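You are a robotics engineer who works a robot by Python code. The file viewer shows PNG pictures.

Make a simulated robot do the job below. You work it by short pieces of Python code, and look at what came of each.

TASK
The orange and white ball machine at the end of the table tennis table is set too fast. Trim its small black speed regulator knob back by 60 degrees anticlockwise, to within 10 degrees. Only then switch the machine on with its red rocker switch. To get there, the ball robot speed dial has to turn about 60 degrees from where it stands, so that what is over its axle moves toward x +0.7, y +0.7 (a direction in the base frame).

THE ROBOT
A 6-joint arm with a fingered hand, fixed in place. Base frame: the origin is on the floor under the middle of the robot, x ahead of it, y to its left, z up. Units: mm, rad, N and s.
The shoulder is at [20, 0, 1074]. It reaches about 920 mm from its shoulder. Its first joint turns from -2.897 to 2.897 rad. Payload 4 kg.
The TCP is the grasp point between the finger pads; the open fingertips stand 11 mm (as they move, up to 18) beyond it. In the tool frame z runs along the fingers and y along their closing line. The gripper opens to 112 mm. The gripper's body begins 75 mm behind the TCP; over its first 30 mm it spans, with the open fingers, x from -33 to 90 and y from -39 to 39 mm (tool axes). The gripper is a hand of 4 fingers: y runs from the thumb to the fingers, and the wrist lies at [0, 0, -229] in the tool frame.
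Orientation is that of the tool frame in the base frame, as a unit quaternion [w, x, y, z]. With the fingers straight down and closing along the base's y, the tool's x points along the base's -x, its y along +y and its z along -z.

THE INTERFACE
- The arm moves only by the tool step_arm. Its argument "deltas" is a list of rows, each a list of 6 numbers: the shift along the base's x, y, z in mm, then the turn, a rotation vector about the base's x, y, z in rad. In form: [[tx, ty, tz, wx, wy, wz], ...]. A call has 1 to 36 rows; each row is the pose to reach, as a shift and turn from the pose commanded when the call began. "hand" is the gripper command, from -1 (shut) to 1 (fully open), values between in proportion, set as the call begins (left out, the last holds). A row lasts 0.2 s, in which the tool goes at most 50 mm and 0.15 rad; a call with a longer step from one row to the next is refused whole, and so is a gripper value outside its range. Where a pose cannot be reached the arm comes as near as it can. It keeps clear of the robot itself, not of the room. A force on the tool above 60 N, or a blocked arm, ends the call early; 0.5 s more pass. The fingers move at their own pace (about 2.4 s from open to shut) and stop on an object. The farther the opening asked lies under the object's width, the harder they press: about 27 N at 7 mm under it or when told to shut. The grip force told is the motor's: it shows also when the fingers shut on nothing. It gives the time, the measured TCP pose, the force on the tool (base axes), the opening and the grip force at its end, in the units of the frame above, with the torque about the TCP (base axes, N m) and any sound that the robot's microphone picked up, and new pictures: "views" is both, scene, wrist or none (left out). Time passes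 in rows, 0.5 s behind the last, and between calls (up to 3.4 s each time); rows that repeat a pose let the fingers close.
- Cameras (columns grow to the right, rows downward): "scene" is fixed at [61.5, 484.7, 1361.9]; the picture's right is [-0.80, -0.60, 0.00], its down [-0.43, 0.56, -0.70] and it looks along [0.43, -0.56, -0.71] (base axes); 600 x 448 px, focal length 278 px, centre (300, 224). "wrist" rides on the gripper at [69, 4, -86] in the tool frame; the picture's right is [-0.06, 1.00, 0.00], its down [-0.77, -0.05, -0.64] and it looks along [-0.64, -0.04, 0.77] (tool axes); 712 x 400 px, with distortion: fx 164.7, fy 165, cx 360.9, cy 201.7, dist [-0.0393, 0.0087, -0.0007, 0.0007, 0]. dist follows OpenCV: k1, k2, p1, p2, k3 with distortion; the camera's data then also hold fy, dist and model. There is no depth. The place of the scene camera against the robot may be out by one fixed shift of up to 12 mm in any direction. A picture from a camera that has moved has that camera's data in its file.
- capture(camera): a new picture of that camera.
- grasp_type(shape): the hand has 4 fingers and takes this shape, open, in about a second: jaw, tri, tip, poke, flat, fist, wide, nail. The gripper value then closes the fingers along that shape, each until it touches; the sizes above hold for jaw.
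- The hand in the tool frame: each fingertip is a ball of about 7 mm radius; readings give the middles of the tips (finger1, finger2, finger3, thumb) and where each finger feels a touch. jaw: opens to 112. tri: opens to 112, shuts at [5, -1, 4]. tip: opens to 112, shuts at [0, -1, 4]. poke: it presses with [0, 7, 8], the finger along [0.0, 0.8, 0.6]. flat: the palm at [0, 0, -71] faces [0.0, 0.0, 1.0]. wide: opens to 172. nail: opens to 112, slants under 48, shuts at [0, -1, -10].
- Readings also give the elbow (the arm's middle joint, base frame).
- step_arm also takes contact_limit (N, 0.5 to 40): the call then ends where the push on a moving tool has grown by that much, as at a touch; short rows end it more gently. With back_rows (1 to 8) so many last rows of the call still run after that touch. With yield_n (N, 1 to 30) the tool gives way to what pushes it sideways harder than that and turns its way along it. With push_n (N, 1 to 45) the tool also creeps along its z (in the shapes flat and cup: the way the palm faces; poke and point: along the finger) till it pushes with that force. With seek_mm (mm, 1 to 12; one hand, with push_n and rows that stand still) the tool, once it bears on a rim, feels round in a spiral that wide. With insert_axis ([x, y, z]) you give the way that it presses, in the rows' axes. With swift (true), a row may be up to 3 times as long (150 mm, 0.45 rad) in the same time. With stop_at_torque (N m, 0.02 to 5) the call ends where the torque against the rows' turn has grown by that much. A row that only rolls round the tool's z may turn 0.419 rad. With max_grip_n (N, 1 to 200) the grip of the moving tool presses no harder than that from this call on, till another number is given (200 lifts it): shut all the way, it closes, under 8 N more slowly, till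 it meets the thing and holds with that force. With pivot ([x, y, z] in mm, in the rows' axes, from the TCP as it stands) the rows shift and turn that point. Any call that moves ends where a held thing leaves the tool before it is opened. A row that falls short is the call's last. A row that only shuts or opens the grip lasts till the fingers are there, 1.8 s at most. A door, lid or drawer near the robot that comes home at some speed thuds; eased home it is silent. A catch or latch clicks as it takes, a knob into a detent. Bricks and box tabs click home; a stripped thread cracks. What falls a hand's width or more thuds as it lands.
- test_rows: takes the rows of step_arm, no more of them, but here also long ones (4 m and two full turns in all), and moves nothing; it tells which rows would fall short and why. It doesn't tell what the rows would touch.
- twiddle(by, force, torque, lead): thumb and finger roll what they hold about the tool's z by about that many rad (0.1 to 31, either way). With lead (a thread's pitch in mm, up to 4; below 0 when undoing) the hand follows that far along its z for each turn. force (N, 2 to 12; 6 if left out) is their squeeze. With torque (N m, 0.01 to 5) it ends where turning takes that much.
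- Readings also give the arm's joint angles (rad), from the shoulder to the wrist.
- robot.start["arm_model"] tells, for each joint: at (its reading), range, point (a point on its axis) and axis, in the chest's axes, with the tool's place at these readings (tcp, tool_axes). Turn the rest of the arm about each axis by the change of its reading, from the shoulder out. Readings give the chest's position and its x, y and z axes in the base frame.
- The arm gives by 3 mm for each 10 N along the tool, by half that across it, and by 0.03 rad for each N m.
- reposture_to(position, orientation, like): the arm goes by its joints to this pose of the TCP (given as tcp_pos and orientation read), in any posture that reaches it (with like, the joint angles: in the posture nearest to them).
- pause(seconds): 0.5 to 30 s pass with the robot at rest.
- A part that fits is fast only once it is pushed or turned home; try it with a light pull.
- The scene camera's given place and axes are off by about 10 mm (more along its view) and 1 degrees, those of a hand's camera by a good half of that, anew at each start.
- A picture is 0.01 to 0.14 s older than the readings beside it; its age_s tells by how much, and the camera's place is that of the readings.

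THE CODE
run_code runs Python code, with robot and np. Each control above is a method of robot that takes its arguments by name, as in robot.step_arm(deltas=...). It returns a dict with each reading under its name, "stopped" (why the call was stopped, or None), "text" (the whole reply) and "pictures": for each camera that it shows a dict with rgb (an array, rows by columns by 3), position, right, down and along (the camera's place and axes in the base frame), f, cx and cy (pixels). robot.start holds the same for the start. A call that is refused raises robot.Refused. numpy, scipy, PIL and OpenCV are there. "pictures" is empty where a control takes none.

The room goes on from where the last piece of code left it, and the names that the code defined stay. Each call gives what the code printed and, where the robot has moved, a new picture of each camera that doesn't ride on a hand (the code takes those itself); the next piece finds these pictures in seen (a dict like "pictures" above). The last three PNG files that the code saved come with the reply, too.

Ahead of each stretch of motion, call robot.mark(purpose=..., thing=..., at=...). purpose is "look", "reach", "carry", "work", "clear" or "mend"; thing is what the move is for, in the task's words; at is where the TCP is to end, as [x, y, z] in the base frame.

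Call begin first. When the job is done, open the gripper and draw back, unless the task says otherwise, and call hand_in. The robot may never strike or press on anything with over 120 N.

Request:
begin()

```text
The code runs in /workdir/runs/start0.
time: 0.0
tcp_pos: [281.5, 265.5, 1017.1]
orientation: [0.001, 0.0, 1.0, 0.001]
contact_force: [-0.6, 0.2, 1.2]
moment: [-0.01, -0.03, -0.02]
finger_gap: 111.9
grasp_force: 0.1
shape: jaw
fingertips: [[18.9, 62.0, 4.8], [-0.1, 62.0, 5.0], [-19.2, 62.7, 4.9], [0.2, -64.3, 3.1]]
joint angles: [-0.792, 0.267, 0.0, 2.117, 0.0, 0.757, -0.778]
elbow: [117.7, 96.4, 1439.3]
chest position: [-0.5, -0.2, 1074.7]
chest axes: [[1.0, 0.0, 0.0], [0.0, 1.0, 0.0], [0.0, 0.0, 1.0]]
at 0 s; pictures: scene
```

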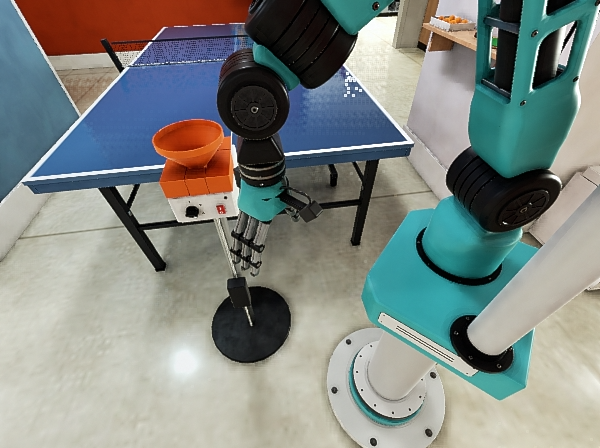

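```python
from PIL import Image
import json
s=robot.start
print(s.keys())
for k,v in s.items():
    if k not in('pictures',): print(k,v)
for k,v in s['pictures'].items(): print(k,{a:b for a,b in v.items() if a!='rgb'})
r=robot.capture(camera='wrist')
print(r.keys())
w=r['pictures']['wrist']
print({a:b for a,b in w.items() if a!='rgb'})
Image.fromarray(w['rgb']).resize((1424,800),Image.LANCZOS).save('w0.png')
sc=s['pictures']['scene']
Image.fromarray(sc['rgb']).crop((140,110,290,260)).resize((1050,1050),Image.BICUBIC).save('s0.png')
```

```text
dict_keys(['stopped', 'text', 'time', 'tcp_pos', 'orientation', 'contact_force', 'moment', 'finger_gap', 'grasp_force', 'shape', 'fingertips', 'joint angles', 'elbow', 'chest position', 'chest axes', 'pictures', 'arm_model'])
stopped None
text time: 0.0
tcp_pos: [281.5, 265.5, 1017.1]
orientation: [0.001, 0.0, 1.0, 0.001]
contact_force: [-0.6, 0.2, 1.2]
moment: [-0.01, -0.03, -0.02]
finger_gap: 111.9
grasp_force: 0.1
shape: jaw
fingertips: [[18.9, 62.0, 4.8], [-0.1, 62.0, 5.0], [-19.2, 62.7, 4.9], [0.2, -64.3, 3.1]]
joint angles: [-0.792, 0.267, 0.0, 2.117, 0.0, 0.757, -0.778]
elbow: [117.7, 96.4, 1439.3]
chest position: [-0.5, -0.2, 1074.7]
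chest axes: [[1.0, 0.0, 0.0], [0.0, 1.0, 0.0], [0.0, 0.0, 1.0]]
time 0.0
tcp_pos [281.5, 265.5, 1017.1]
orientation [0.001, 0.0, 1.0, 0.001]
contact_force [-0.6, 0.2, 1.2]
moment [-0.01, -0.03, -0.02]
finger_gap 111.9
grasp_force 0.1
shape jaw
fingertips [[18.9, 62.0, 4.8], [-0.1, 62.0, 5.0], [-19.2, 62.7, 4.9], [0.2, -64.3, 3.1]]
joint angles [-0.792, 0.267, 0.0, 2.117, 0.0, 0.757, -0.778]
elbow [117.7, 96.4, 1439.3]
chest position [-0.5, -0.2, 1074.7]
chest axes [[1.0, 0.0, 0.0], [0.0, 1.0, 0.0], [0.0, 0.0, 1.0]]
arm_model {'at': [-0.79255, 0.26651, 0.0, 2.11708, -0.00035, 0.75782, -0.77789], 'range': [[-2.86234, 2.86234], [-1.46608, 2.05949], [0.0, 0.0], [0.03491, 2.56563], [-1.46608, 1.46608], [-2.00713, 2.00713], [-3.00197, 3.00197]], 'point': [[20.0, 0.0, -164.7], [20.0, 0.0, 0.0], [41.5, 21.9, 112.4], [117.1, 98.5, 364.9], [244.1, 227.3, 228.0], [281.6, 265.4, 171.6], [281.6, 265.4, 101.6]], 'axis': [[0.0, 0.0, -1.0], [-0.7121, 0.7021, 0.0], [0.0, 0.0, 0.0], [-0.7121, 0.7021, 0.0], [-0.5099, -0.5172, -0.6874], [-0.7122, 0.7019, 0.0002], [-0.0001, 0.0002, -1.0]], 'slides': [False, False, False, False, False, False, False], 'tcp': [281.6, 265.4, -57.2], 'tool_axes': [[-1.0, 0.0002, 0.0001], [0.0002, 1.0, 0.0002], [-0.0001, 0.0002, -1.0]]}
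scene {'position': array([  61.5,  484.7, 1361.9]), 'right': array([-0.7966, -0.6046,  0.    ]), 'down': array([-0.4288,  0.565 , -0.7049]), 'along': array([ 0.4262, -0.5615, -0.7093]), 'f': 278.5, 'cx': 300.0, 'cy': 224.0, 'age_s': 0.048}
wrist {'position': array([ 213.4,  270.8, 1101.7]), 'right': array([ 6.560e-02,  9.979e-01, -3.000e-04]), 'down': array([ 0.7652, -0.0501,  0.6419]), 'along': array([ 0.6405, -0.0423, -0.7668]), 'f': 164.7, 'cx': 360.9, 'cy': 201.7, 'fy': 165.0, 'dist': array([-0.0393,  0.0087, -0.0007,  0.0007,  0.    ]), 'model': 'radial', 'age_s': 0.018}
dict_keys(['stopped', 'text', 'taken', 'pictures'])
{'position': array([ 213.4,  270.8, 1101.7]), 'right': array([ 6.560e-02,  9.979e-01, -3.000e-04]), 'down': array([ 0.7652, -0.0501,  0.6419]), 'along': array([ 0.6405, -0.0423, -0.7668]), 'f': 164.7, 'cx': 360.9, 'cy': 201.7, 'fy': 165.0, 'dist': array([-0.0393,  0.0087, -0.0007,  0.0007,  0.    ]), 'model': 'radial', 'age_s': 0.018}
at 0 s; pictures: w0.png, s0.png
```

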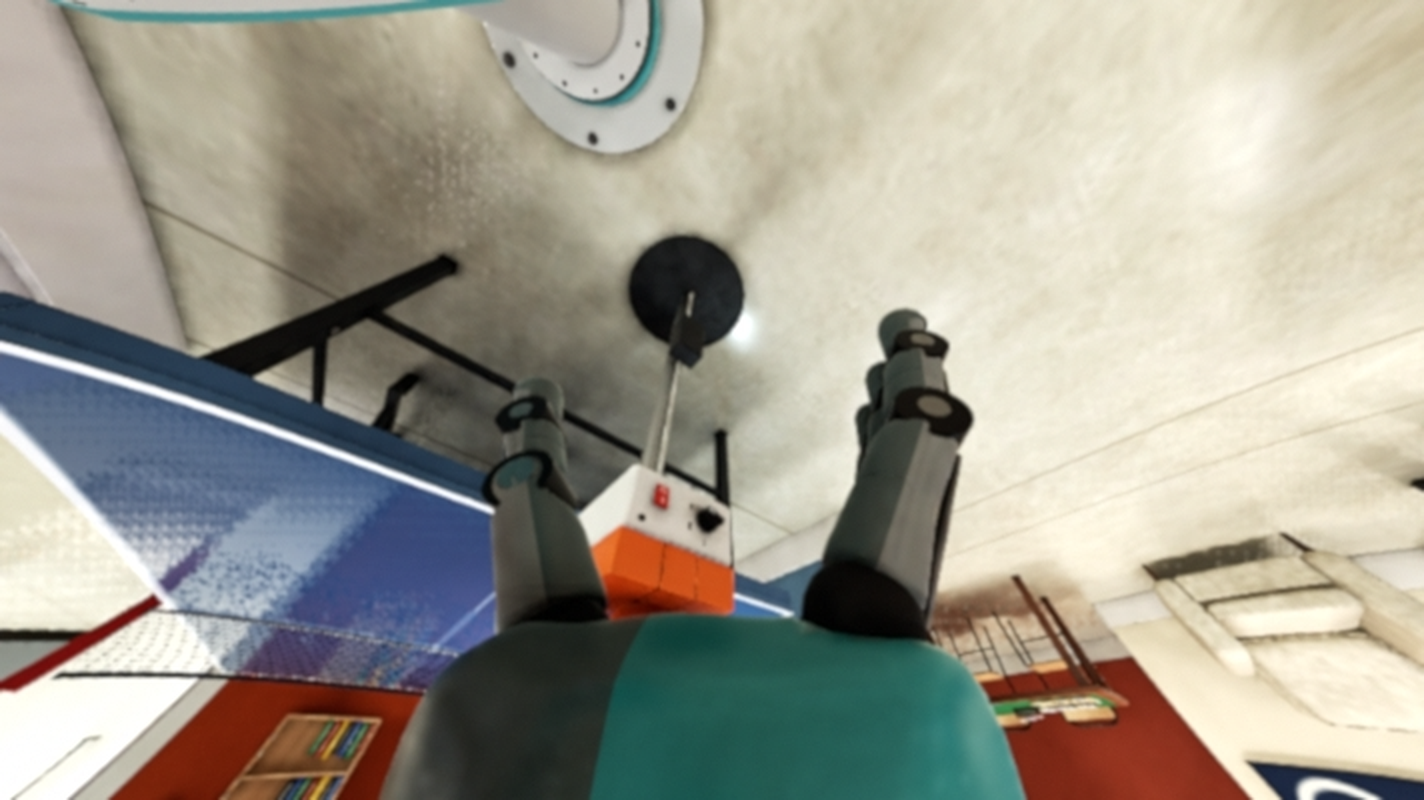

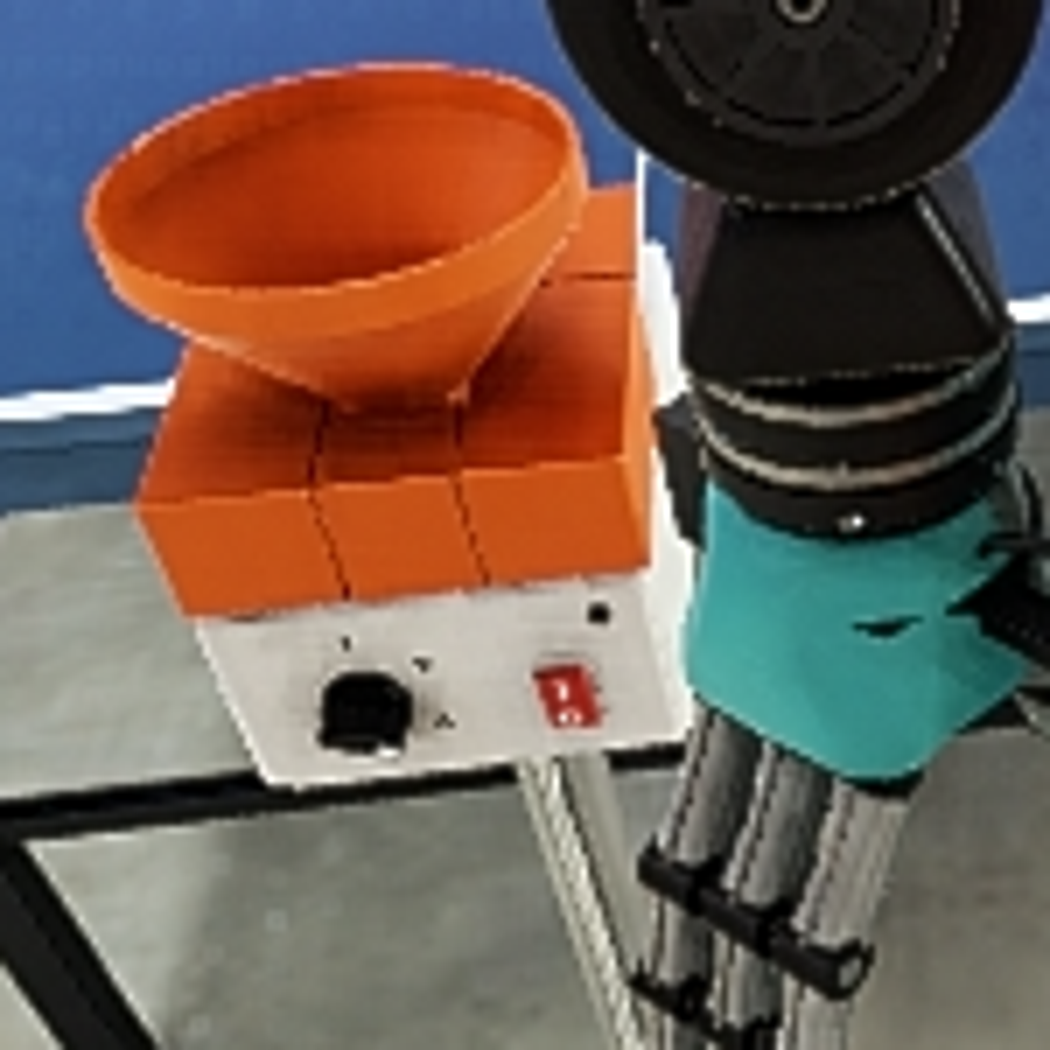

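```python
import cv2
from scipy.spatial.transform import Rotation as Rot
def crop(p,box,k,name,grid=True,gain=None):
    from PIL import ImageDraw
    a=p['rgb']
    if gain: a=(255*(a/255.)**gain).astype(np.uint8)
    im=Image.fromarray(a).crop(box).resize(((box[2]-box[0])*k,(box[3]-box[1])*k),Image.BICUBIC)
    if grid:
        d=ImageDraw.Draw(im)
        for x in range(box[0],box[2]):
            if x%10==0:
                X=(x-box[0]+.5)*k; d.line([(X,0),(X,12)],fill=(0,255,0)); d.text((X+2,12),str(x),fill=(0,255,0))
        for y in range(box[1],box[3]):
            if y%10==0:
                Y=(y-box[1]+.5)*k; d.line([(0,Y),(12,Y)],fill=(0,255,0)); d.text((14,Y-5),str(y),fill=(0,255,0))
    im.save(name)
def ray(p,u,v):
    if 'dist' in p:
        K=np.array([[p['f'],0,p['cx']],[0,p['fy'],p['cy']],[0,0,1]])
        x,y=cv2.undistortPointsIter(np.array([[[u,v]]],float),K,np.array(p['dist']),None,None,(3,100,1e-9))[0,0]
    else: x,y=(u-p['cx'])/p['f'],(v-p['cy'])/p['f']
    d=p['right']*x+p['down']*y+p['along']
    return np.array(p['position'],float),d/np.linalg.norm(d)
def proj(p,X):
    X=np.atleast_2d(X)-p['position']
    c=np.c_[X@p['right'],X@p['down'],X@p['along']]
    K=np.array([[p['f'],0,p['cx']],[0,p.get('fy',p['f']),p['cy']],[0,0,1]])
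    return cv2.projectPoints(c,np.zeros(3),np.zeros(3),K,np.array(p.get('dist',np.zeros(5)),float))[0][:,0]
def tri(rs):
    A=sum(np.eye(3)-np.outer(d,d) for o,d in rs); b=sum((np.eye(3)-np.outer(d,d))@o for o,d in rs)
    X=np.linalg.solve(A,b)
    return X,[round(np.linalg.norm(np.cross(X-o,d)),1) for o,d in rs]
w0=w; s0=sc
crop(w0,(280,220,380,315),10,'w0.png')
crop(s0,(155,165,245,230),12,'s0.png')
```

```text
at 0 s; pictures: w0.png, s0.png
```

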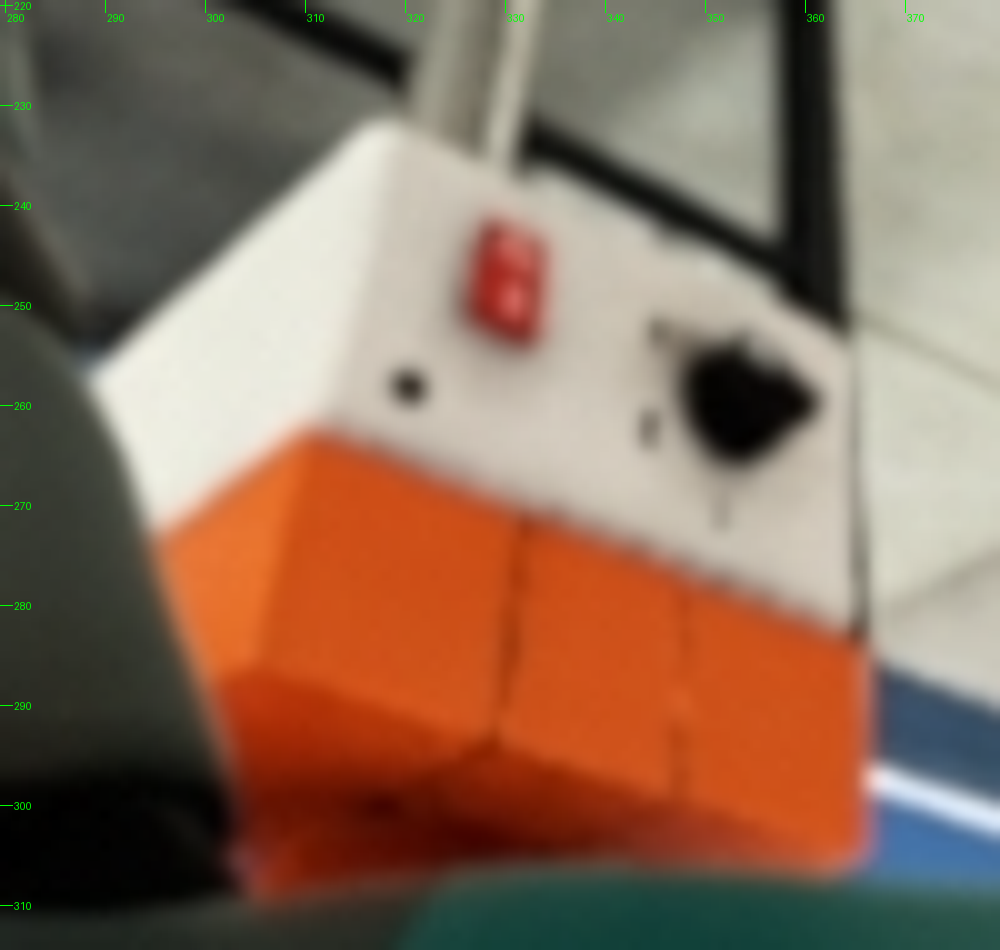

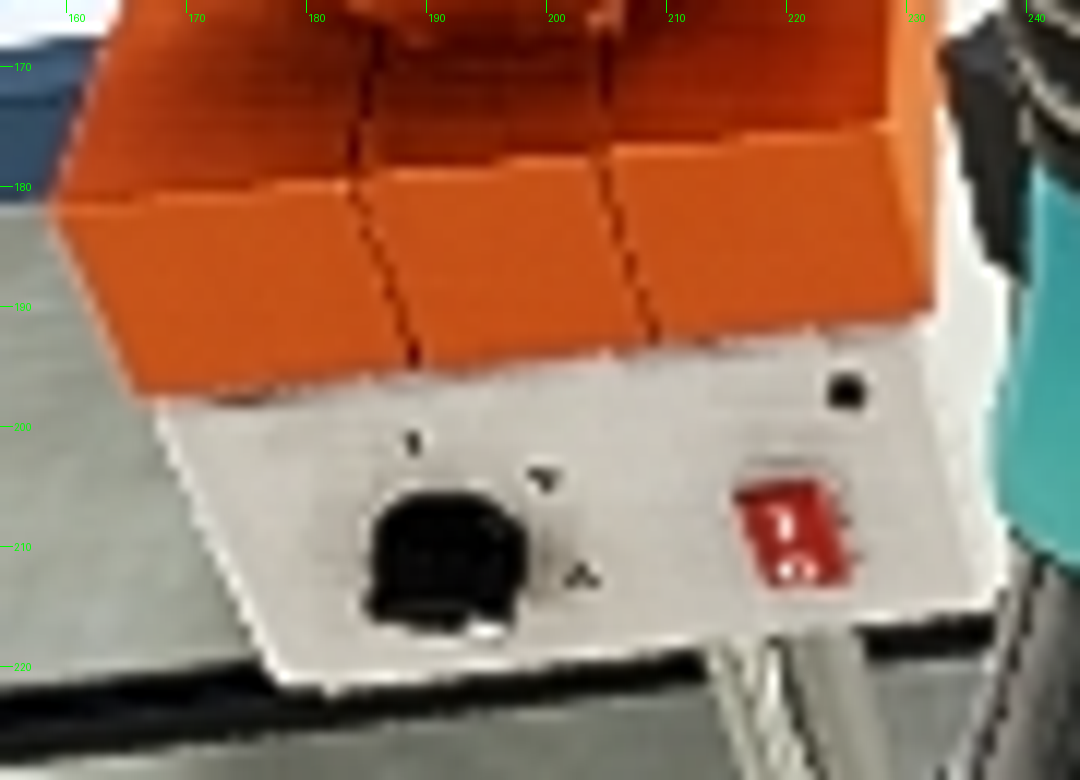

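```python
pts={'lamp':((225,197),(320.3,258.2)),
'switch':((220.5,209),(330.3,247.8)),
'm1':((189,201.3),(351.6,271)),
'm2':((199.8,204.3),(344.3,262.3)),
'm3':((203,212.5),(345.3,252.5)),
'knob':((191.8,211.5),(354,259.5)),
'orangeBR':((232.3,190.3),(310.5,262.3)),
'orangeBL':((166,197.6),(366.5,284.5)),
'orangeTR':((228.5,174.8),(305.5,286)),
'whiteBL':((178,222),(364.5,254)),
'whiteBR':((236.5,215.5),(318.5,231.3)),
'seam1b':((209,193),(332,271)),
'seam1t':((204.3,177),(329,294)),
'seam2b':((189.3,195),(348,278)),
'seam2t':((184,179.5),(347.5,299.5)),
}
P={}
for k,(a,b) in pts.items():
    X,e=tri([ray(s0,*a),ray(w0,*b)]);P[k]=X;print(k,X.round(1),e)
```

```text
lamp [570.8 146.6 882.9] [np.float64(0.7), np.float64(0.7)]
switch [577.  165.6 849.6] [np.float64(0.9), np.float64(0.9)]
m1 [626.  219.  889.2] [np.float64(0.1), np.float64(0.1)]
m2 [614.1 199.5 870.9] [np.float64(0.7), np.float64(0.7)]
m3 [609.5 200.8 844.2] [np.float64(0.9), np.float64(0.9)]
knob [619.7 224.7 860.2] [np.float64(0.6), np.float64(0.6)]
orangeBR [555.1 130.5 902.6] [np.float64(1.0), np.float64(1.0)]
orangeBL [659.3 256.5 910.5] [np.float64(0.4), np.float64(0.4)]
orangeTR [549.  135.5 958.4] [np.float64(0.0), np.float64(0.0)]
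whiteBL [664.3 252.  815.8] [np.float64(0.5), np.float64(0.5)]
whiteBR [565.9 126.9 801.6] [np.float64(1.3), np.float64(1.3)]
seam1b [594.7 174.7 903.8] [np.float64(0.0), np.float64(0.0)]
seam1t [590.1 176.7 958.4] [np.float64(0.8), np.float64(0.8)]
seam2b [627.  211.2 906.2] [np.float64(1.1), np.float64(1.1)]
seam2t [619.4 214.  959.9] [np.float64(1.0), np.float64(1.0)]
at 0 s; pictures: none, as the robot has not moved
```

```python
def avg(cam,n=8):
    ps=[robot.capture(camera=cam)['pictures'][cam] for i in range(n)]
    p=dict(ps[-1]); p['rgbf']=np.mean([q['rgb'].astype(float) for q in ps],0); p['rgb']=p['rgbf'].round().astype(np.uint8); return p
s0=avg('scene'); w0=avg('wrist')
crop(s0,(178,195,232,225),20,'s0.png',gain=0.5)
crop(w0,(320,238,368,276),20,'w0.png',gain=0.5)
def Rq(q): return Rot.from_quat([q[1],q[2],q[3],q[0]])
def frame(az,roll):
    # az: direction of panel's 'left' in deg; roll: tool x clockwise from up as seen from the front
    a=np.radians(az); left=np.array([np.cos(a),np.sin(a),0]); z=np.array([np.sin(a),-np.cos(a),0]); up=np.array([0,0,1.])
    r=np.radians(roll); x=np.cos(r)*up-np.sin(r)*left
    return Rot.from_matrix(np.c_[x,np.cross(z,x),z])
cur_p=np.array(s['tcp_pos'],float); cur_R=Rq(s['orientation'])
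def rows_to(p0,R0,p1,R1,n,ease=True):
    rv=(R1*R0.inv()).as_rotvec(); out=[]
    for i in range(1,n+1):
        t=i/n
        if ease: t=0.5*t+0.5*(3*t*t-2*t**3)
        out.append(list((p1-p0)*t)+list(rv*t))
    return out
R1=frame(49,118); nz=R1.as_matrix()[:,2]
K=np.array([620,225,860.])
for d in (70,0):
  for roll in (118,58):
    rows=rows_to(cur_p,cur_R,K-nz*d,frame(49,roll),16)
    print(d,roll,robot.test_rows(deltas=rows)['text'])
```

```text
70 118 would fall short: row 14, 15, 16 (row 14: joint 4 at its end (1 is at the shoulder); short by 18.0 mm and 0.105 rad; no clear posture reaches the last pose from here; it does with the tool turned by [0.157, 0.175, 0.122] rad about the base axes)
fingertips at the last pose, as now bent (base frame): [[579.0, 277.0, 796.0], [590.0, 289.0, 805.0], [601.0, 302.0, 814.0], [550.0, 246.0, 916.0]]
70 58 would fall short: row 11, 12, 13, 14, 15, 16 (row 11: joint 4 at its end (1 is at the shoulder); short by 17.0 mm and 0.105 rad; no clear posture reaches the last pose from here; it does with the tool turned by [0.175, 0.192, 0.052] rad about the base axes)
fingertips at the last pose, as now bent (base frame): [[539.0, 231.0, 817.0], [550.0, 243.0, 807.0], [560.0, 255.0, 797.0], [592.0, 294.0, 914.0]]
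0 118 would fall short: row 14, 15, 16 (row 14: joint 4 at its end (1 is at the shoulder); short by 9.0 mm and 0.052 rad; no clear posture reaches the last pose from here; it does with the tool turned by [0.157, 0.192, -0.07] rad about the base axes)
fingertips at the last pose, as now bent (base frame): [[632.0, 231.0, 796.0], [643.0, 244.0, 805.0], [654.0, 256.0, 814.0], [603.0, 200.0, 916.0]]
0 58 would fall short: row 12, 13, 14, 15, 16 (row 12: joint 4 at its end (1 is at the shoulder); short by 18.0 mm and 0.105 rad; no clear posture reaches the last pose from here; it does with the tool turned by [0.175, 0.192, 0.052] rad about the base axes)
fingertips at the last pose, as now bent (base frame): [[592.0, 185.0, 817.0], [602.0, 197.0, 807.0], [613.0, 209.0, 797.0], [644.0, 249.0, 914.0]]
at 0 s; pictures: scene, s0.png, w0.png
```

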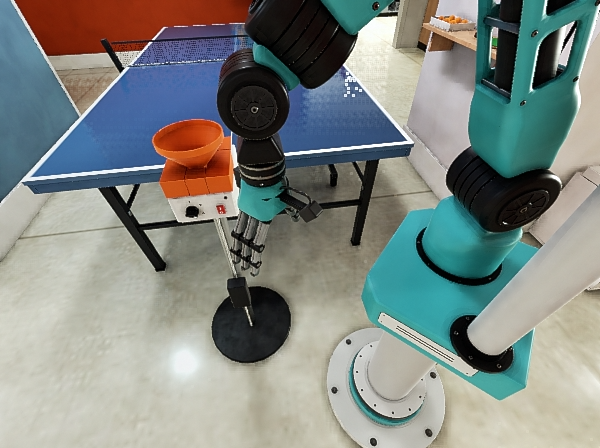

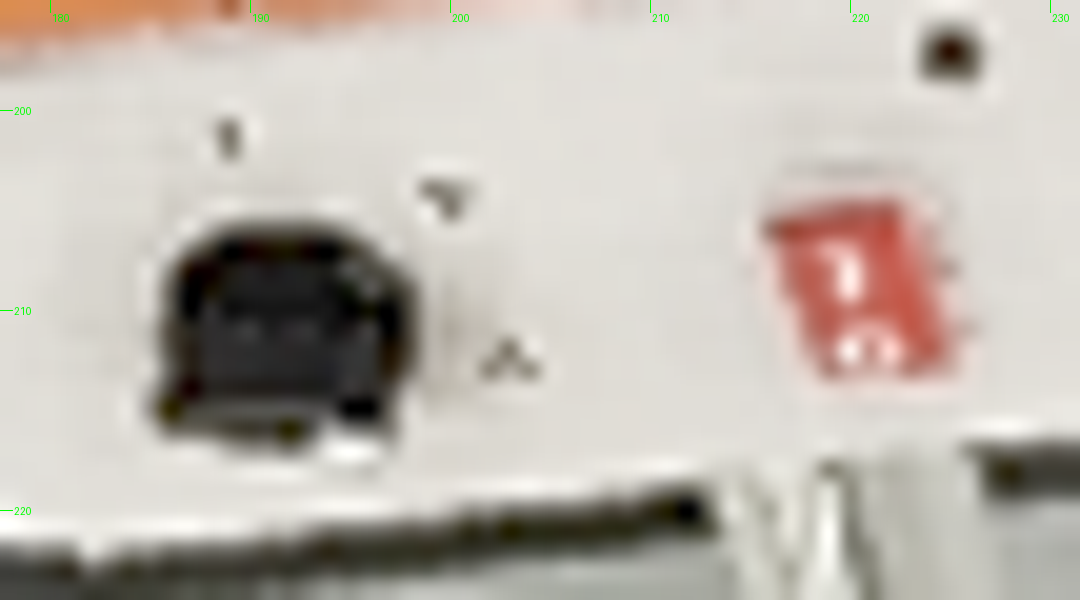

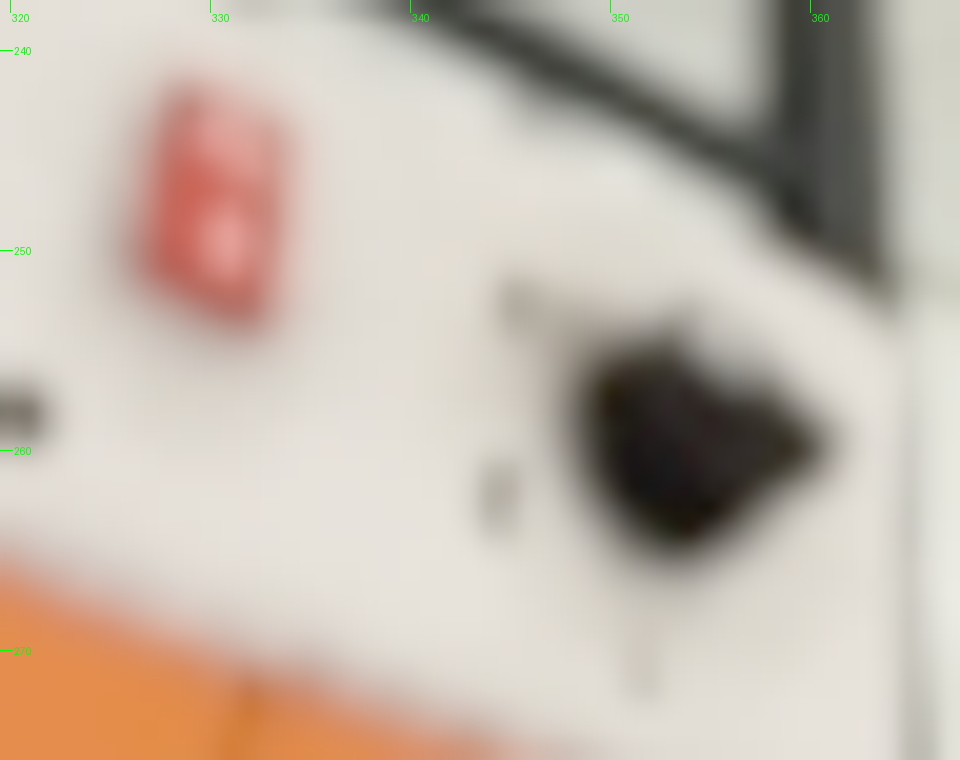

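```python
from scipy.optimize import least_squares
am=s['arm_model']; q0=np.array(am['at']); rng=np.array(am['range']); PT=np.array(am['point']); AX=np.array(am['axis']); chest=np.array([0,0,1074.3])
def fk(q,full=False):
    R=np.eye(3); t=np.zeros(3); js=[]
    for i in range(7):
        js.append(R@PT[i]+t+chest)
        if np.linalg.norm(AX[i])<.5: continue
        Ri=Rot.from_rotvec(AX[i]/np.linalg.norm(AX[i])*(q[i]-q0[i])).as_matrix()
        t=t+R@(PT[i]-Ri@PT[i]); R=R@Ri
    p=R@np.array(am['tcp'])+t+chest; M=R@np.array(am['tool_axes']).T
    return (p,M,js) if full else (p,M)
idx=[0,1,3,4,5,6]
def ik(p,R,qi=None):
    qi=q0 if qi is None else np.array(qi,float)
    def f(x):
        q=np.zeros(7);q[idx]=x; pp,M=fk(q)
        return np.r_[(pp-p)/200,(Rot.from_matrix(M)*R.inv()).as_rotvec()]
    r=least_squares(f,qi[idx]); q=np.zeros(7);q[idx]=r.x; return q,r.cost
np.set_printoptions(precision=3,suppress=True,linewidth=160)
def frame2(az,roll,pitch=0,yaw=0):
    a=np.radians(az); left=np.array([np.cos(a),np.sin(a),0])
    return Rot.from_rotvec([0,0,np.radians(yaw)])*Rot.from_rotvec(left*np.radians(pitch))*frame(az,roll)
for d in (70,0):
  for pitch in (-10,-5,0,5,10,15,20):
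    for yaw in (0,10,20):
        R=frame2(49,118,pitch,yaw); q,c=ik(K-nz*d,R,[-0.7,0.6,0,1.7,1.3,1.3,0])
        print(d,pitch,yaw,q,round(c,6),R.as_matrix()[:,2])
```

```text
70 -10 0 [-0.976  1.912  0.     0.242  1.741 -0.083 -2.074] 0.00048 [ 0.743 -0.646  0.174]
70 -10 10 [-0.977  1.699  0.     0.925  1.698 -0.131 -1.587] 0.0 [ 0.844 -0.507  0.174]
70 -10 20 [-0.966  1.622  0.     1.243  1.679 -0.274 -1.323] 0.0 [ 0.919 -0.353  0.174]
70 -5 0 [-0.979  1.856  0.     0.317  1.722 -0.002 -2.056] 0.0 [ 0.752 -0.654  0.087]
70 -5 10 [-0.983  1.617  0.     1.059  1.628 -0.081 -1.544] 0.0 [ 0.854 -0.513  0.087]
70 -5 20 [-0.973  1.549  0.     1.345  1.6   -0.246 -1.316] 0.0 [ 0.93  -0.357  0.087]
70 0 0 [-0.982  1.69   0.     0.689  1.658  0.091 -1.849] 0.0 [ 0.755 -0.656  0.   ]
70 0 10 [-0.985  1.541  0.     1.166  1.552 -0.04  -1.517] 0.0 [ 0.857 -0.515  0.   ]
70 0 20 [-0.974  1.478  0.     1.43   1.516 -0.224 -1.322] 0.0 [ 0.934 -0.358 -0.   ]
70 5 0 [-0.981  1.594  0.     0.857  1.583  0.152 -1.768] 0.0 [ 0.752 -0.654 -0.087]
70 5 10 [-0.983  1.47   0.     1.254  1.472 -0.007 -1.502] 0.0 [ 0.854 -0.513 -0.087]
70 5 20 [-0.971  1.41   0.     1.499  1.429 -0.206 -1.339] 0.0 [ 0.93  -0.357 -0.087]
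70 10 0 [-0.976  1.513  0.     0.98   1.503  0.201 -1.714] 0.0 [ 0.743 -0.646 -0.174]
70 10 10 [-0.976  1.403  0.     1.325  1.389  0.021 -1.498] 0.0 [ 0.844 -0.507 -0.174]
70 10 20 [-0.963  1.344  0.     1.555  1.34  -0.188 -1.367] 0.0 [ 0.919 -0.353 -0.174]
70 15 0 [-0.967  1.44   0.     1.075  1.419  0.241 -1.676] 0.0 [ 0.729 -0.634 -0.259]
70 15 10 [-0.965  1.339  0.     1.384  1.305  0.048 -1.503] 0.0 [ 0.828 -0.497 -0.259]
70 15 20 [-0.95   1.281  0.     1.6    1.248 -0.169 -1.404] 0.0 [ 0.902 -0.346 -0.259]
70 20 0 [-0.954  1.373  0.     1.151  1.334  0.277 -1.649] 0.0 [ 0.709 -0.616 -0.342]
70 20 10 [-0.95   1.28   0.     1.43   1.221  0.075 -1.515] 0.0 [ 0.805 -0.484 -0.342]
70 20 20 [-0.933  1.221  0.     1.633  1.155 -0.145 -1.448] 0.0 [ 0.877 -0.337 -0.342]
0 -10 0 [-0.852  1.917  0.     0.212  1.642 -0.152 -2.09 ] 0.000261 [ 0.743 -0.646  0.174]
0 -10 10 [-0.844  1.694  0.     0.91   1.629 -0.247 -1.596] 0.0 [ 0.844 -0.507  0.174]
0 -10 20 [-0.823  1.621  0.     1.207  1.628 -0.414 -1.35 ] 0.0 [ 0.919 -0.353  0.174]
0 -5 0 [-0.856  1.799  0.     0.458  1.627 -0.067 -1.965] 0.0 [ 0.752 -0.654  0.087]
0 -5 10 [-0.849  1.612  0.     1.043  1.564 -0.2   -1.561] 0.0 [ 0.854 -0.513  0.087]
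0 -5 20 [-0.828  1.548  0.     1.312  1.551 -0.385 -1.352] 0.0 [ 0.93  -0.357  0.087]
0 0 0 [-0.858  1.675  0.     0.709  1.572  0.002 -1.84 ] 0.0 [ 0.755 -0.656  0.   ]
0 0 10 [-0.851  1.537  0.     1.149  1.491 -0.161 -1.544] 0.0 [ 0.857 -0.515  0.   ]
0 0 20 [-0.829  1.476  0.     1.398  1.467 -0.362 -1.368] 0.0 [ 0.934 -0.358 -0.   ]
0 5 0 [-0.856  1.585  0.     0.86   1.504  0.056 -1.777] 0.0 [ 0.752 -0.654 -0.087]
0 5 10 [-0.848  1.467  0.     1.235  1.413 -0.127 -1.54 ] 0.0 [ 0.854 -0.513 -0.087]
0 5 20 [-0.825  1.408  0.     1.468  1.378 -0.34  -1.398] 0.0 [ 0.93  -0.357 -0.087]
0 10 0 [-0.85   1.507  0.     0.972  1.429  0.103 -1.738] 0.0 [ 0.743 -0.646 -0.174]
0 10 10 [-0.84   1.401  0.     1.304  1.332 -0.095 -1.547] 0.0 [ 0.844 -0.507 -0.174]
0 10 20 [-0.816  1.342  0.     1.523  1.284 -0.316 -1.438] 0.0 [ 0.919 -0.353 -0.174]
0 15 0 [-0.84   1.438  0.     1.058  1.351  0.145 -1.714] 0.0 [ 0.729 -0.634 -0.259]
0 15 10 [-0.829  1.339  0.     1.358  1.248 -0.063 -1.564] 0.0 [ 0.828 -0.497 -0.259]
0 15 20 [-0.803  1.28   0.     1.566  1.188 -0.289 -1.488] 0.0 [ 0.902 -0.346 -0.259]
0 20 0 [-0.827  1.374  0.     1.126  1.271  0.184 -1.701] 0.0 [ 0.709 -0.616 -0.342]
0 20 10 [-0.813  1.281  0.     1.4    1.163 -0.029 -1.587] 0.0 [ 0.805 -0.484 -0.342]
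0 20 20 [-0.786  1.221  0.     1.596  1.092 -0.256 -1.544] 0.0 [ 0.877 -0.337 -0.342]
at 0 s; pictures: none, as the robot has not moved
```

```python
R1=frame2(50,116,8,10); z1=R1.as_matrix()[:,2]
K=np.array([614,230,860.])
p1=K-z1*65
rows=rows_to(cur_p,cur_R,p1,R1,15)
t=robot.test_rows(deltas=rows); print(t['text'])
q=q0
for r_ in rows:
    q,c=ik(cur_p+r_[:3],Rot.from_rotvec(r_[3:])*cur_R,q); print(q)
if 'fall short' not in t['text'] or 'no row' in t['text']:
    robot.mark(purpose='reach',thing='speed regulator knob',at=p1.tolist())
    g=robot.grasp_type(shape='tip'); print(g['text'])
    r=robot.step_arm(deltas=rows,hand=-0.4,views='wrist'); print(r['text'])
    cmd_p,cmd_R=p1,R1
    w1=avg('wrist'); Image.fromarray(w1['rgb']).resize((1424,800),Image.BICUBIC).save('w1.png')
```

```text
every row is in reach
fingertips at the last pose, as now bent (base frame): [[560.0, 273.0, 805.0], [570.0, 287.0, 813.0], [579.0, 301.0, 821.0], [554.0, 232.0, 926.0]]
[-0.823  0.293  0.     2.101  0.078  0.746 -0.821]
[-0.859  0.332  0.     2.079  0.177  0.731 -0.875]
[-0.897  0.383  0.     2.054  0.29   0.706 -0.937]
[-0.935  0.444  0.     2.025  0.41   0.671 -1.002]
[-0.97   0.516  0.     1.994  0.532  0.624 -1.065]
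[-0.999  0.597  0.     1.96   0.652  0.567 -1.124]
[-1.021  0.686  0.     1.922  0.767  0.502 -1.176]
[-1.036  0.78   0.     1.878  0.876  0.432 -1.222]
[-1.043  0.879  0.     1.828  0.98   0.36  -1.261]
[-1.043  0.978  0.     1.771  1.077  0.287 -1.297]
[-1.037  1.076  0.     1.705  1.167  0.217 -1.332]
[-1.026  1.168  0.     1.634  1.248  0.149 -1.365]
[-1.012  1.252  0.     1.558  1.319  0.087 -1.399]
[-0.997  1.324  0.     1.485  1.376  0.032 -1.432]
[-0.984  1.382  0.     1.421  1.418 -0.013 -1.461]
time: 0.9
tcp_pos: [281.5, 265.5, 1017.1]
orientation: [0.001, 0.0, 1.0, 0.001]
contact_force: [0.1, 0.0, -0.1]
moment: [0.0, 0.01, 0.01]
finger_gap: 111.9
grasp_force: 0.1
shape: tip
fingertips: [[19.5, 84.7, -9.1], [-0.1, 62.0, 5.0], [-18.9, 85.2, -9.0], [0.2, -64.3, 3.1]]
joint angles: [-0.792, 0.267, 0.0, 2.117, 0.0, 0.757, -0.778]
elbow: [117.7, 96.4, 1439.3]
chest position: [-0.5, -0.2, 1074.7]
chest axes: [[1.0, 0.0, 0.0], [0.0, 1.0, 0.0], [0.0, 0.0, 1.0]]
time: 4.4
tcp_pos: [557.1, 261.7, 868.1]
orientation: [0.447, -0.219, 0.722, -0.481]
contact_force: [0.4, 0.4, -0.8]
moment: [-0.01, -0.01, 0.01]
finger_gap: 33.3
grasp_force: 0.0
shape: tip
fingertips: [[19.5, 84.7, -9.1], [0.0, 22.6, 4.1], [-18.9, 85.2, -9.0], [0.3, -23.6, 3.1]]
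joint angles: [-0.984, 1.386, 0.0, 1.41, 1.421, -0.007, -1.466]
elbow: [237.6, 322.5, 1107.0]
joints allow a turn about the tool's z of: [4.363, -1.396]
chest position: [-0.5, -0.2, 1074.7]
chest axes: [[1.0, 0.0, 0.0], [0.0, 1.0, 0.0], [0.0, 0.0, 1.0]]
at 4 s; pictures: scene, w1.png
```

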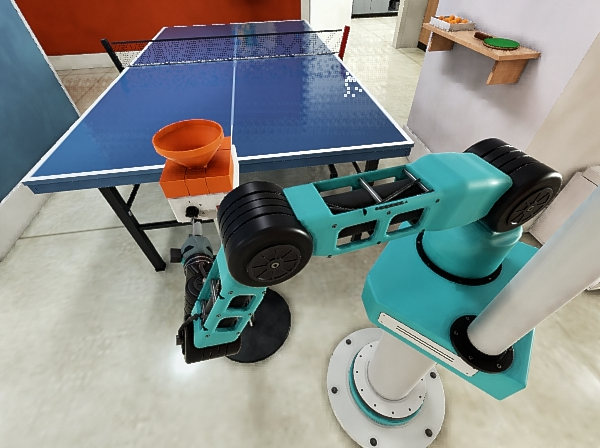

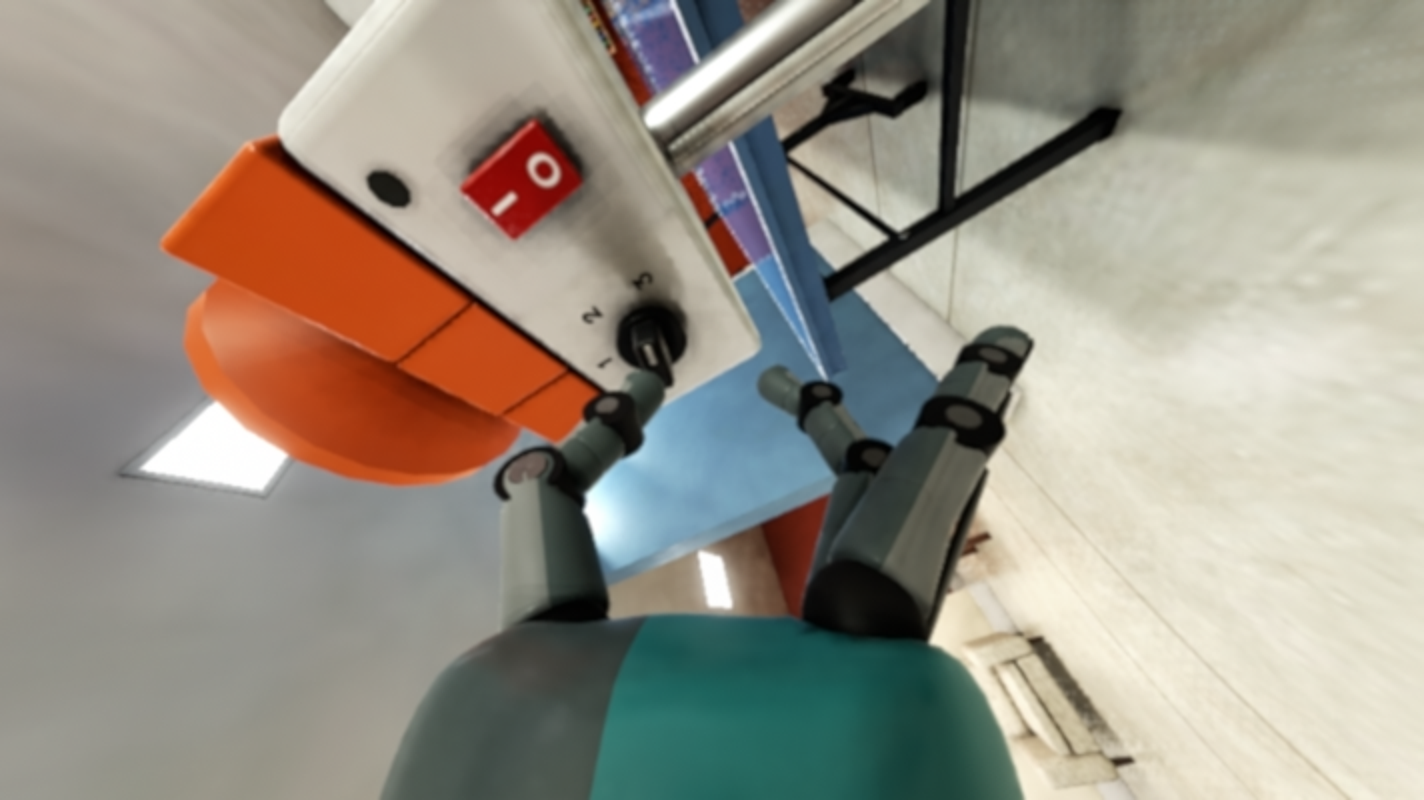

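```python
r1=r
print(proj(w1,np.array([P[k] for k in ('lamp','switch','m1','m2','m3','knob')]))*2)
print({a:b for a,b in w1.items() if a not in('rgb','rgbf')})
crop(w1,(285,125,360,210),13,'a.png',gain=0.55)
crop(w1,(170,45,310,135),8,'b.png')
crop(w1,(70,0,400,250),4,'c.png')
```

```text
[[534.099 134.159]
 [639.627 133.709]
 [664.356 325.461]
 [667.854 269.915]
 [713.835 238.695]
 [713.345 305.256]]
{'position': array([449.7, 256.8, 845. ]), 'right': array([ 0.144,  0.488, -0.861]), 'down': array([-0.169,  0.869,  0.465]), 'along': array([0.975, 0.079, 0.207]), 'f': 164.7, 'cx': 360.9, 'cy': 201.7, 'fy': 165.0, 'dist': array([-0.039,  0.009, -0.001,  0.001,  0.   ]), 'model': 'radial', 'age_s': 0.03}
at 4 s; pictures: a.png, b.png, c.png
```

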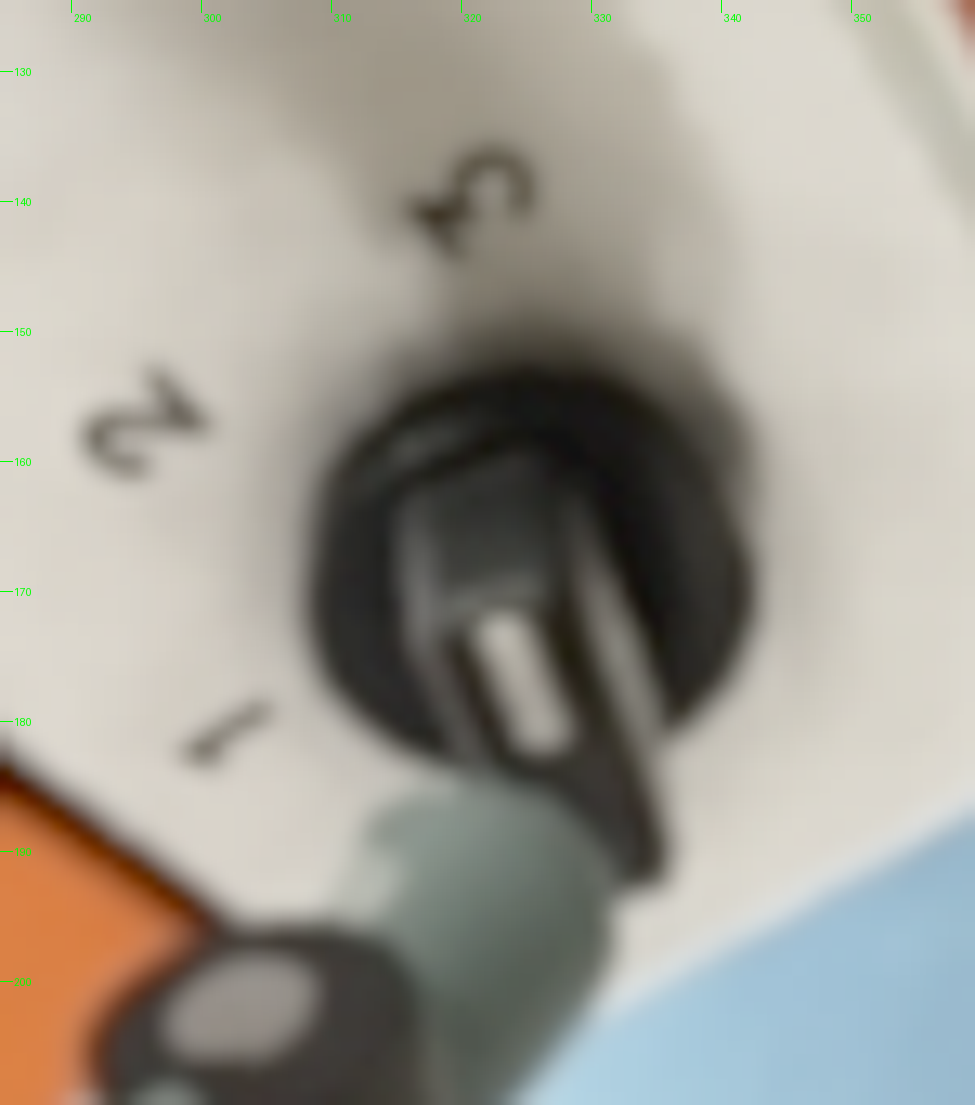

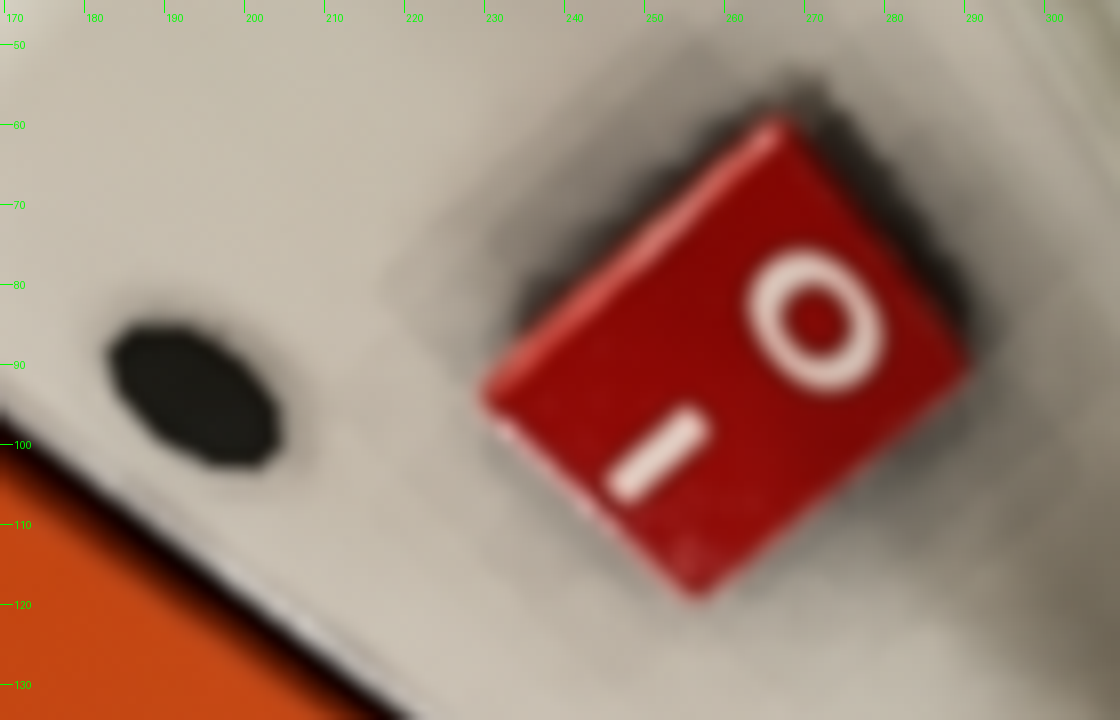

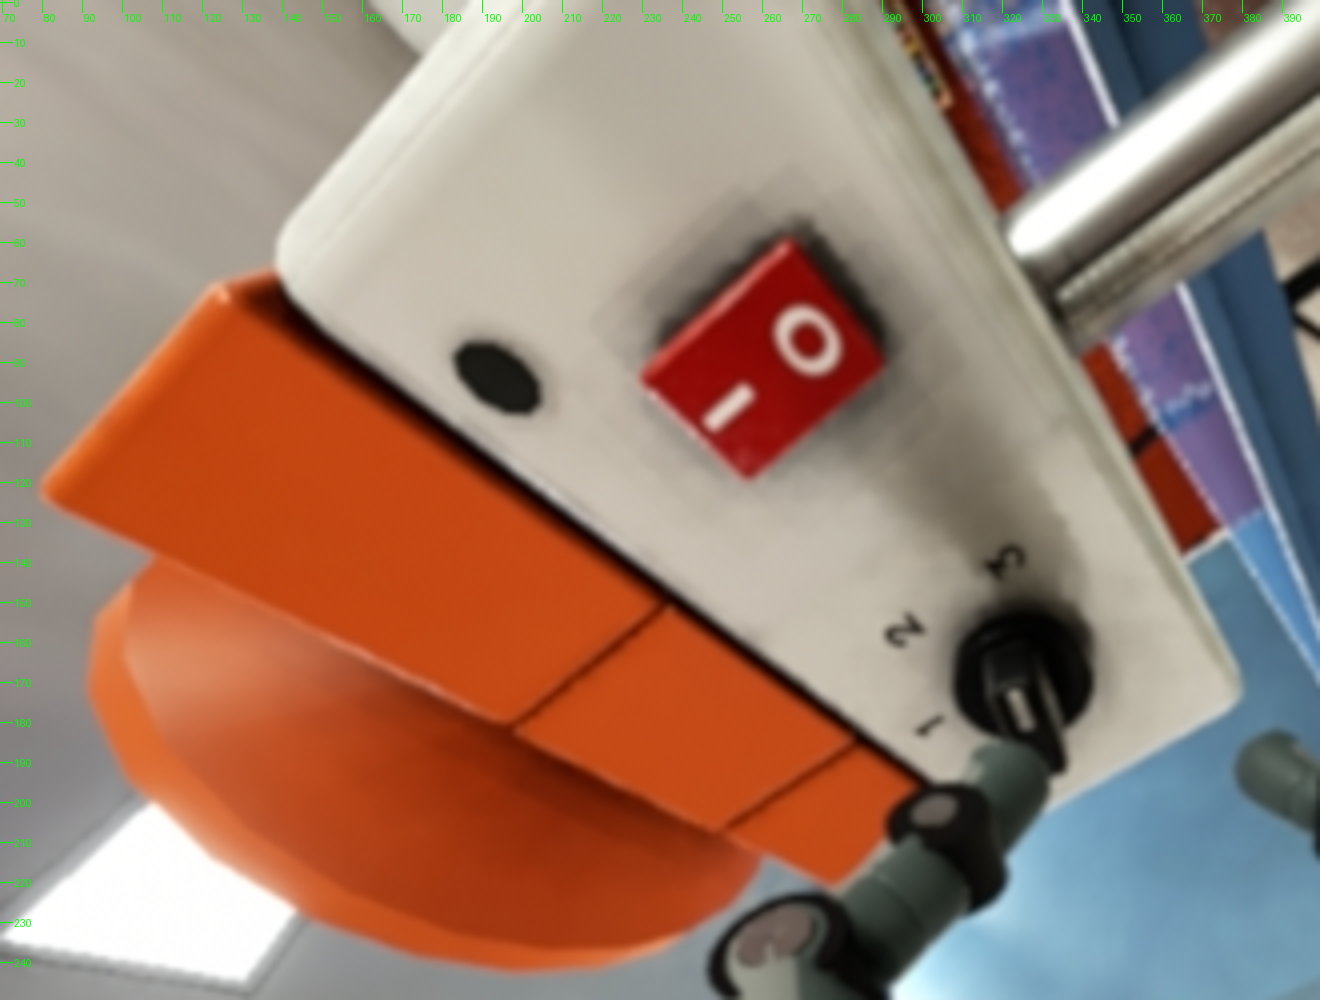

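```python
o1={'lamp':(193.7,93.8),'m1':(302,180.8),'m2':(295.5,157.5),'m3':(321,139.8),'orangeBR':(124,71.5),'orangeTR':(80,122),'seam1b':(236,150),'seam1t':(197.5,182),'seam2b':(284,185),'seam2t':(250,207),'whiteBL':(380,172.5),'switch':(260.5,90.5)}
for k,v in o1.items():
    a,b=pts[k]
    X,e=tri([ray(w0,*b),ray(w1,*v)]); X2,e2=tri([ray(s0,*a),ray(w1,*v)])
    print(k,X.round(1),e[0],X2.round(1),e2[0])
def tipsW(r):
    return np.array(r['tcp_pos'])+Rq(r['orientation']).apply(np.array(r['fingertips']))
print(proj(w1,tipsW(r1))); print(proj(w0,tipsW(s))); 
s1=avg('scene'); print(proj(s0,tipsW(s)),proj(s1,tipsW(r1)))
from PIL import ImageDraw
def over(p,box,k,name,X,rad=None,gain=None,col=(255,0,255)):
    crop(p,box,k,name,gain=gain); im=Image.open(name); d=ImageDraw.Draw(im)
    X=np.atleast_2d(X)
    for x,uv in zip(X,proj(p,X)):
        c=(uv-box[:2]+.5)*k; d.ellipse([c[0]-2,c[1]-2,c[0]+2,c[1]+2],fill=col)
        if rad:
            v=x-p['position']; v/=np.linalg.norm(v); e1=np.cross(v,[0,0,1.]); e1/=np.linalg.norm(e1); e2=np.cross(v,e1)
            ring=proj(p,np.array([x+rad*(np.cos(t)*e1+np.sin(t)*e2) for t in np.linspace(0,2*np.pi,40)]))
            d.line([tuple((u-box[:2]+.5)*k) for u in ring],fill=col)
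    im.save(name)
over(w1,(295,150,530,225),6,'a.png',tipsW(r1),7)
over(w0,(240,140,490,230),6,'b.png',tipsW(s),7)
over(s0,(215,225,280,290),14,'c.png',tipsW(s),7)
```

```text
lamp [527.5 165.9 911.8] 4.1 [533.9 167.9 916.2] 2.4
m1 [584.9 225.7 910.5] 1.4 [595.7 228.9 914.5] 4.0
m2 [568.5 210.7 897.5] 2.7 [579.4 213.2 901.5] 3.5
m3 [566.  211.5 872.7] 2.6 [577.  213.6 875. ] 3.3
orangeBR [515.5 150.9 927.9] 3.7 [521.3 151.6 932.8] 2.2
orangeTR [517.8 150.3 973.1] 2.3 [522.7 151.1 978.1] 2.7
seam1b [552.9 188.3 926.9] 3.1 [560.5 190.8 931.6] 3.3
seam1t [554.6 188.  973.4] 3.0 [561.  190.9 978.9] 2.9
seam2b [584.5 219.2 927.5] 2.6 [593.6 223.6 931.7] 4.0
seam2t [586.1 219.6 972.4] 1.6 [593.4 223.2 977.4] 3.8
whiteBL [611.3 254.2 849. ] 0.3 [632.2 258.8 847.4] 5.7
switch [535.1 181.7 880.7] 3.8 [541.6 184.1 883.7] 2.6
[[510.469 171.345]
 [390.937 191.494]
 [482.57  220.25 ]
 [323.609 195.477]]
[[460.511 164.123]
 [451.52  189.659]
 [445.248 210.496]
 [268.093 200.332]]
[[256.982 271.083]
 [248.002 264.983]
 [238.962 259.245]
 [297.939 218.928]] [[196.433 257.237]
 [192.656 234.362]
 [180.61  256.757]
 [196.447 219.221]]
at 4 s; pictures: a.png, b.png, c.png
```

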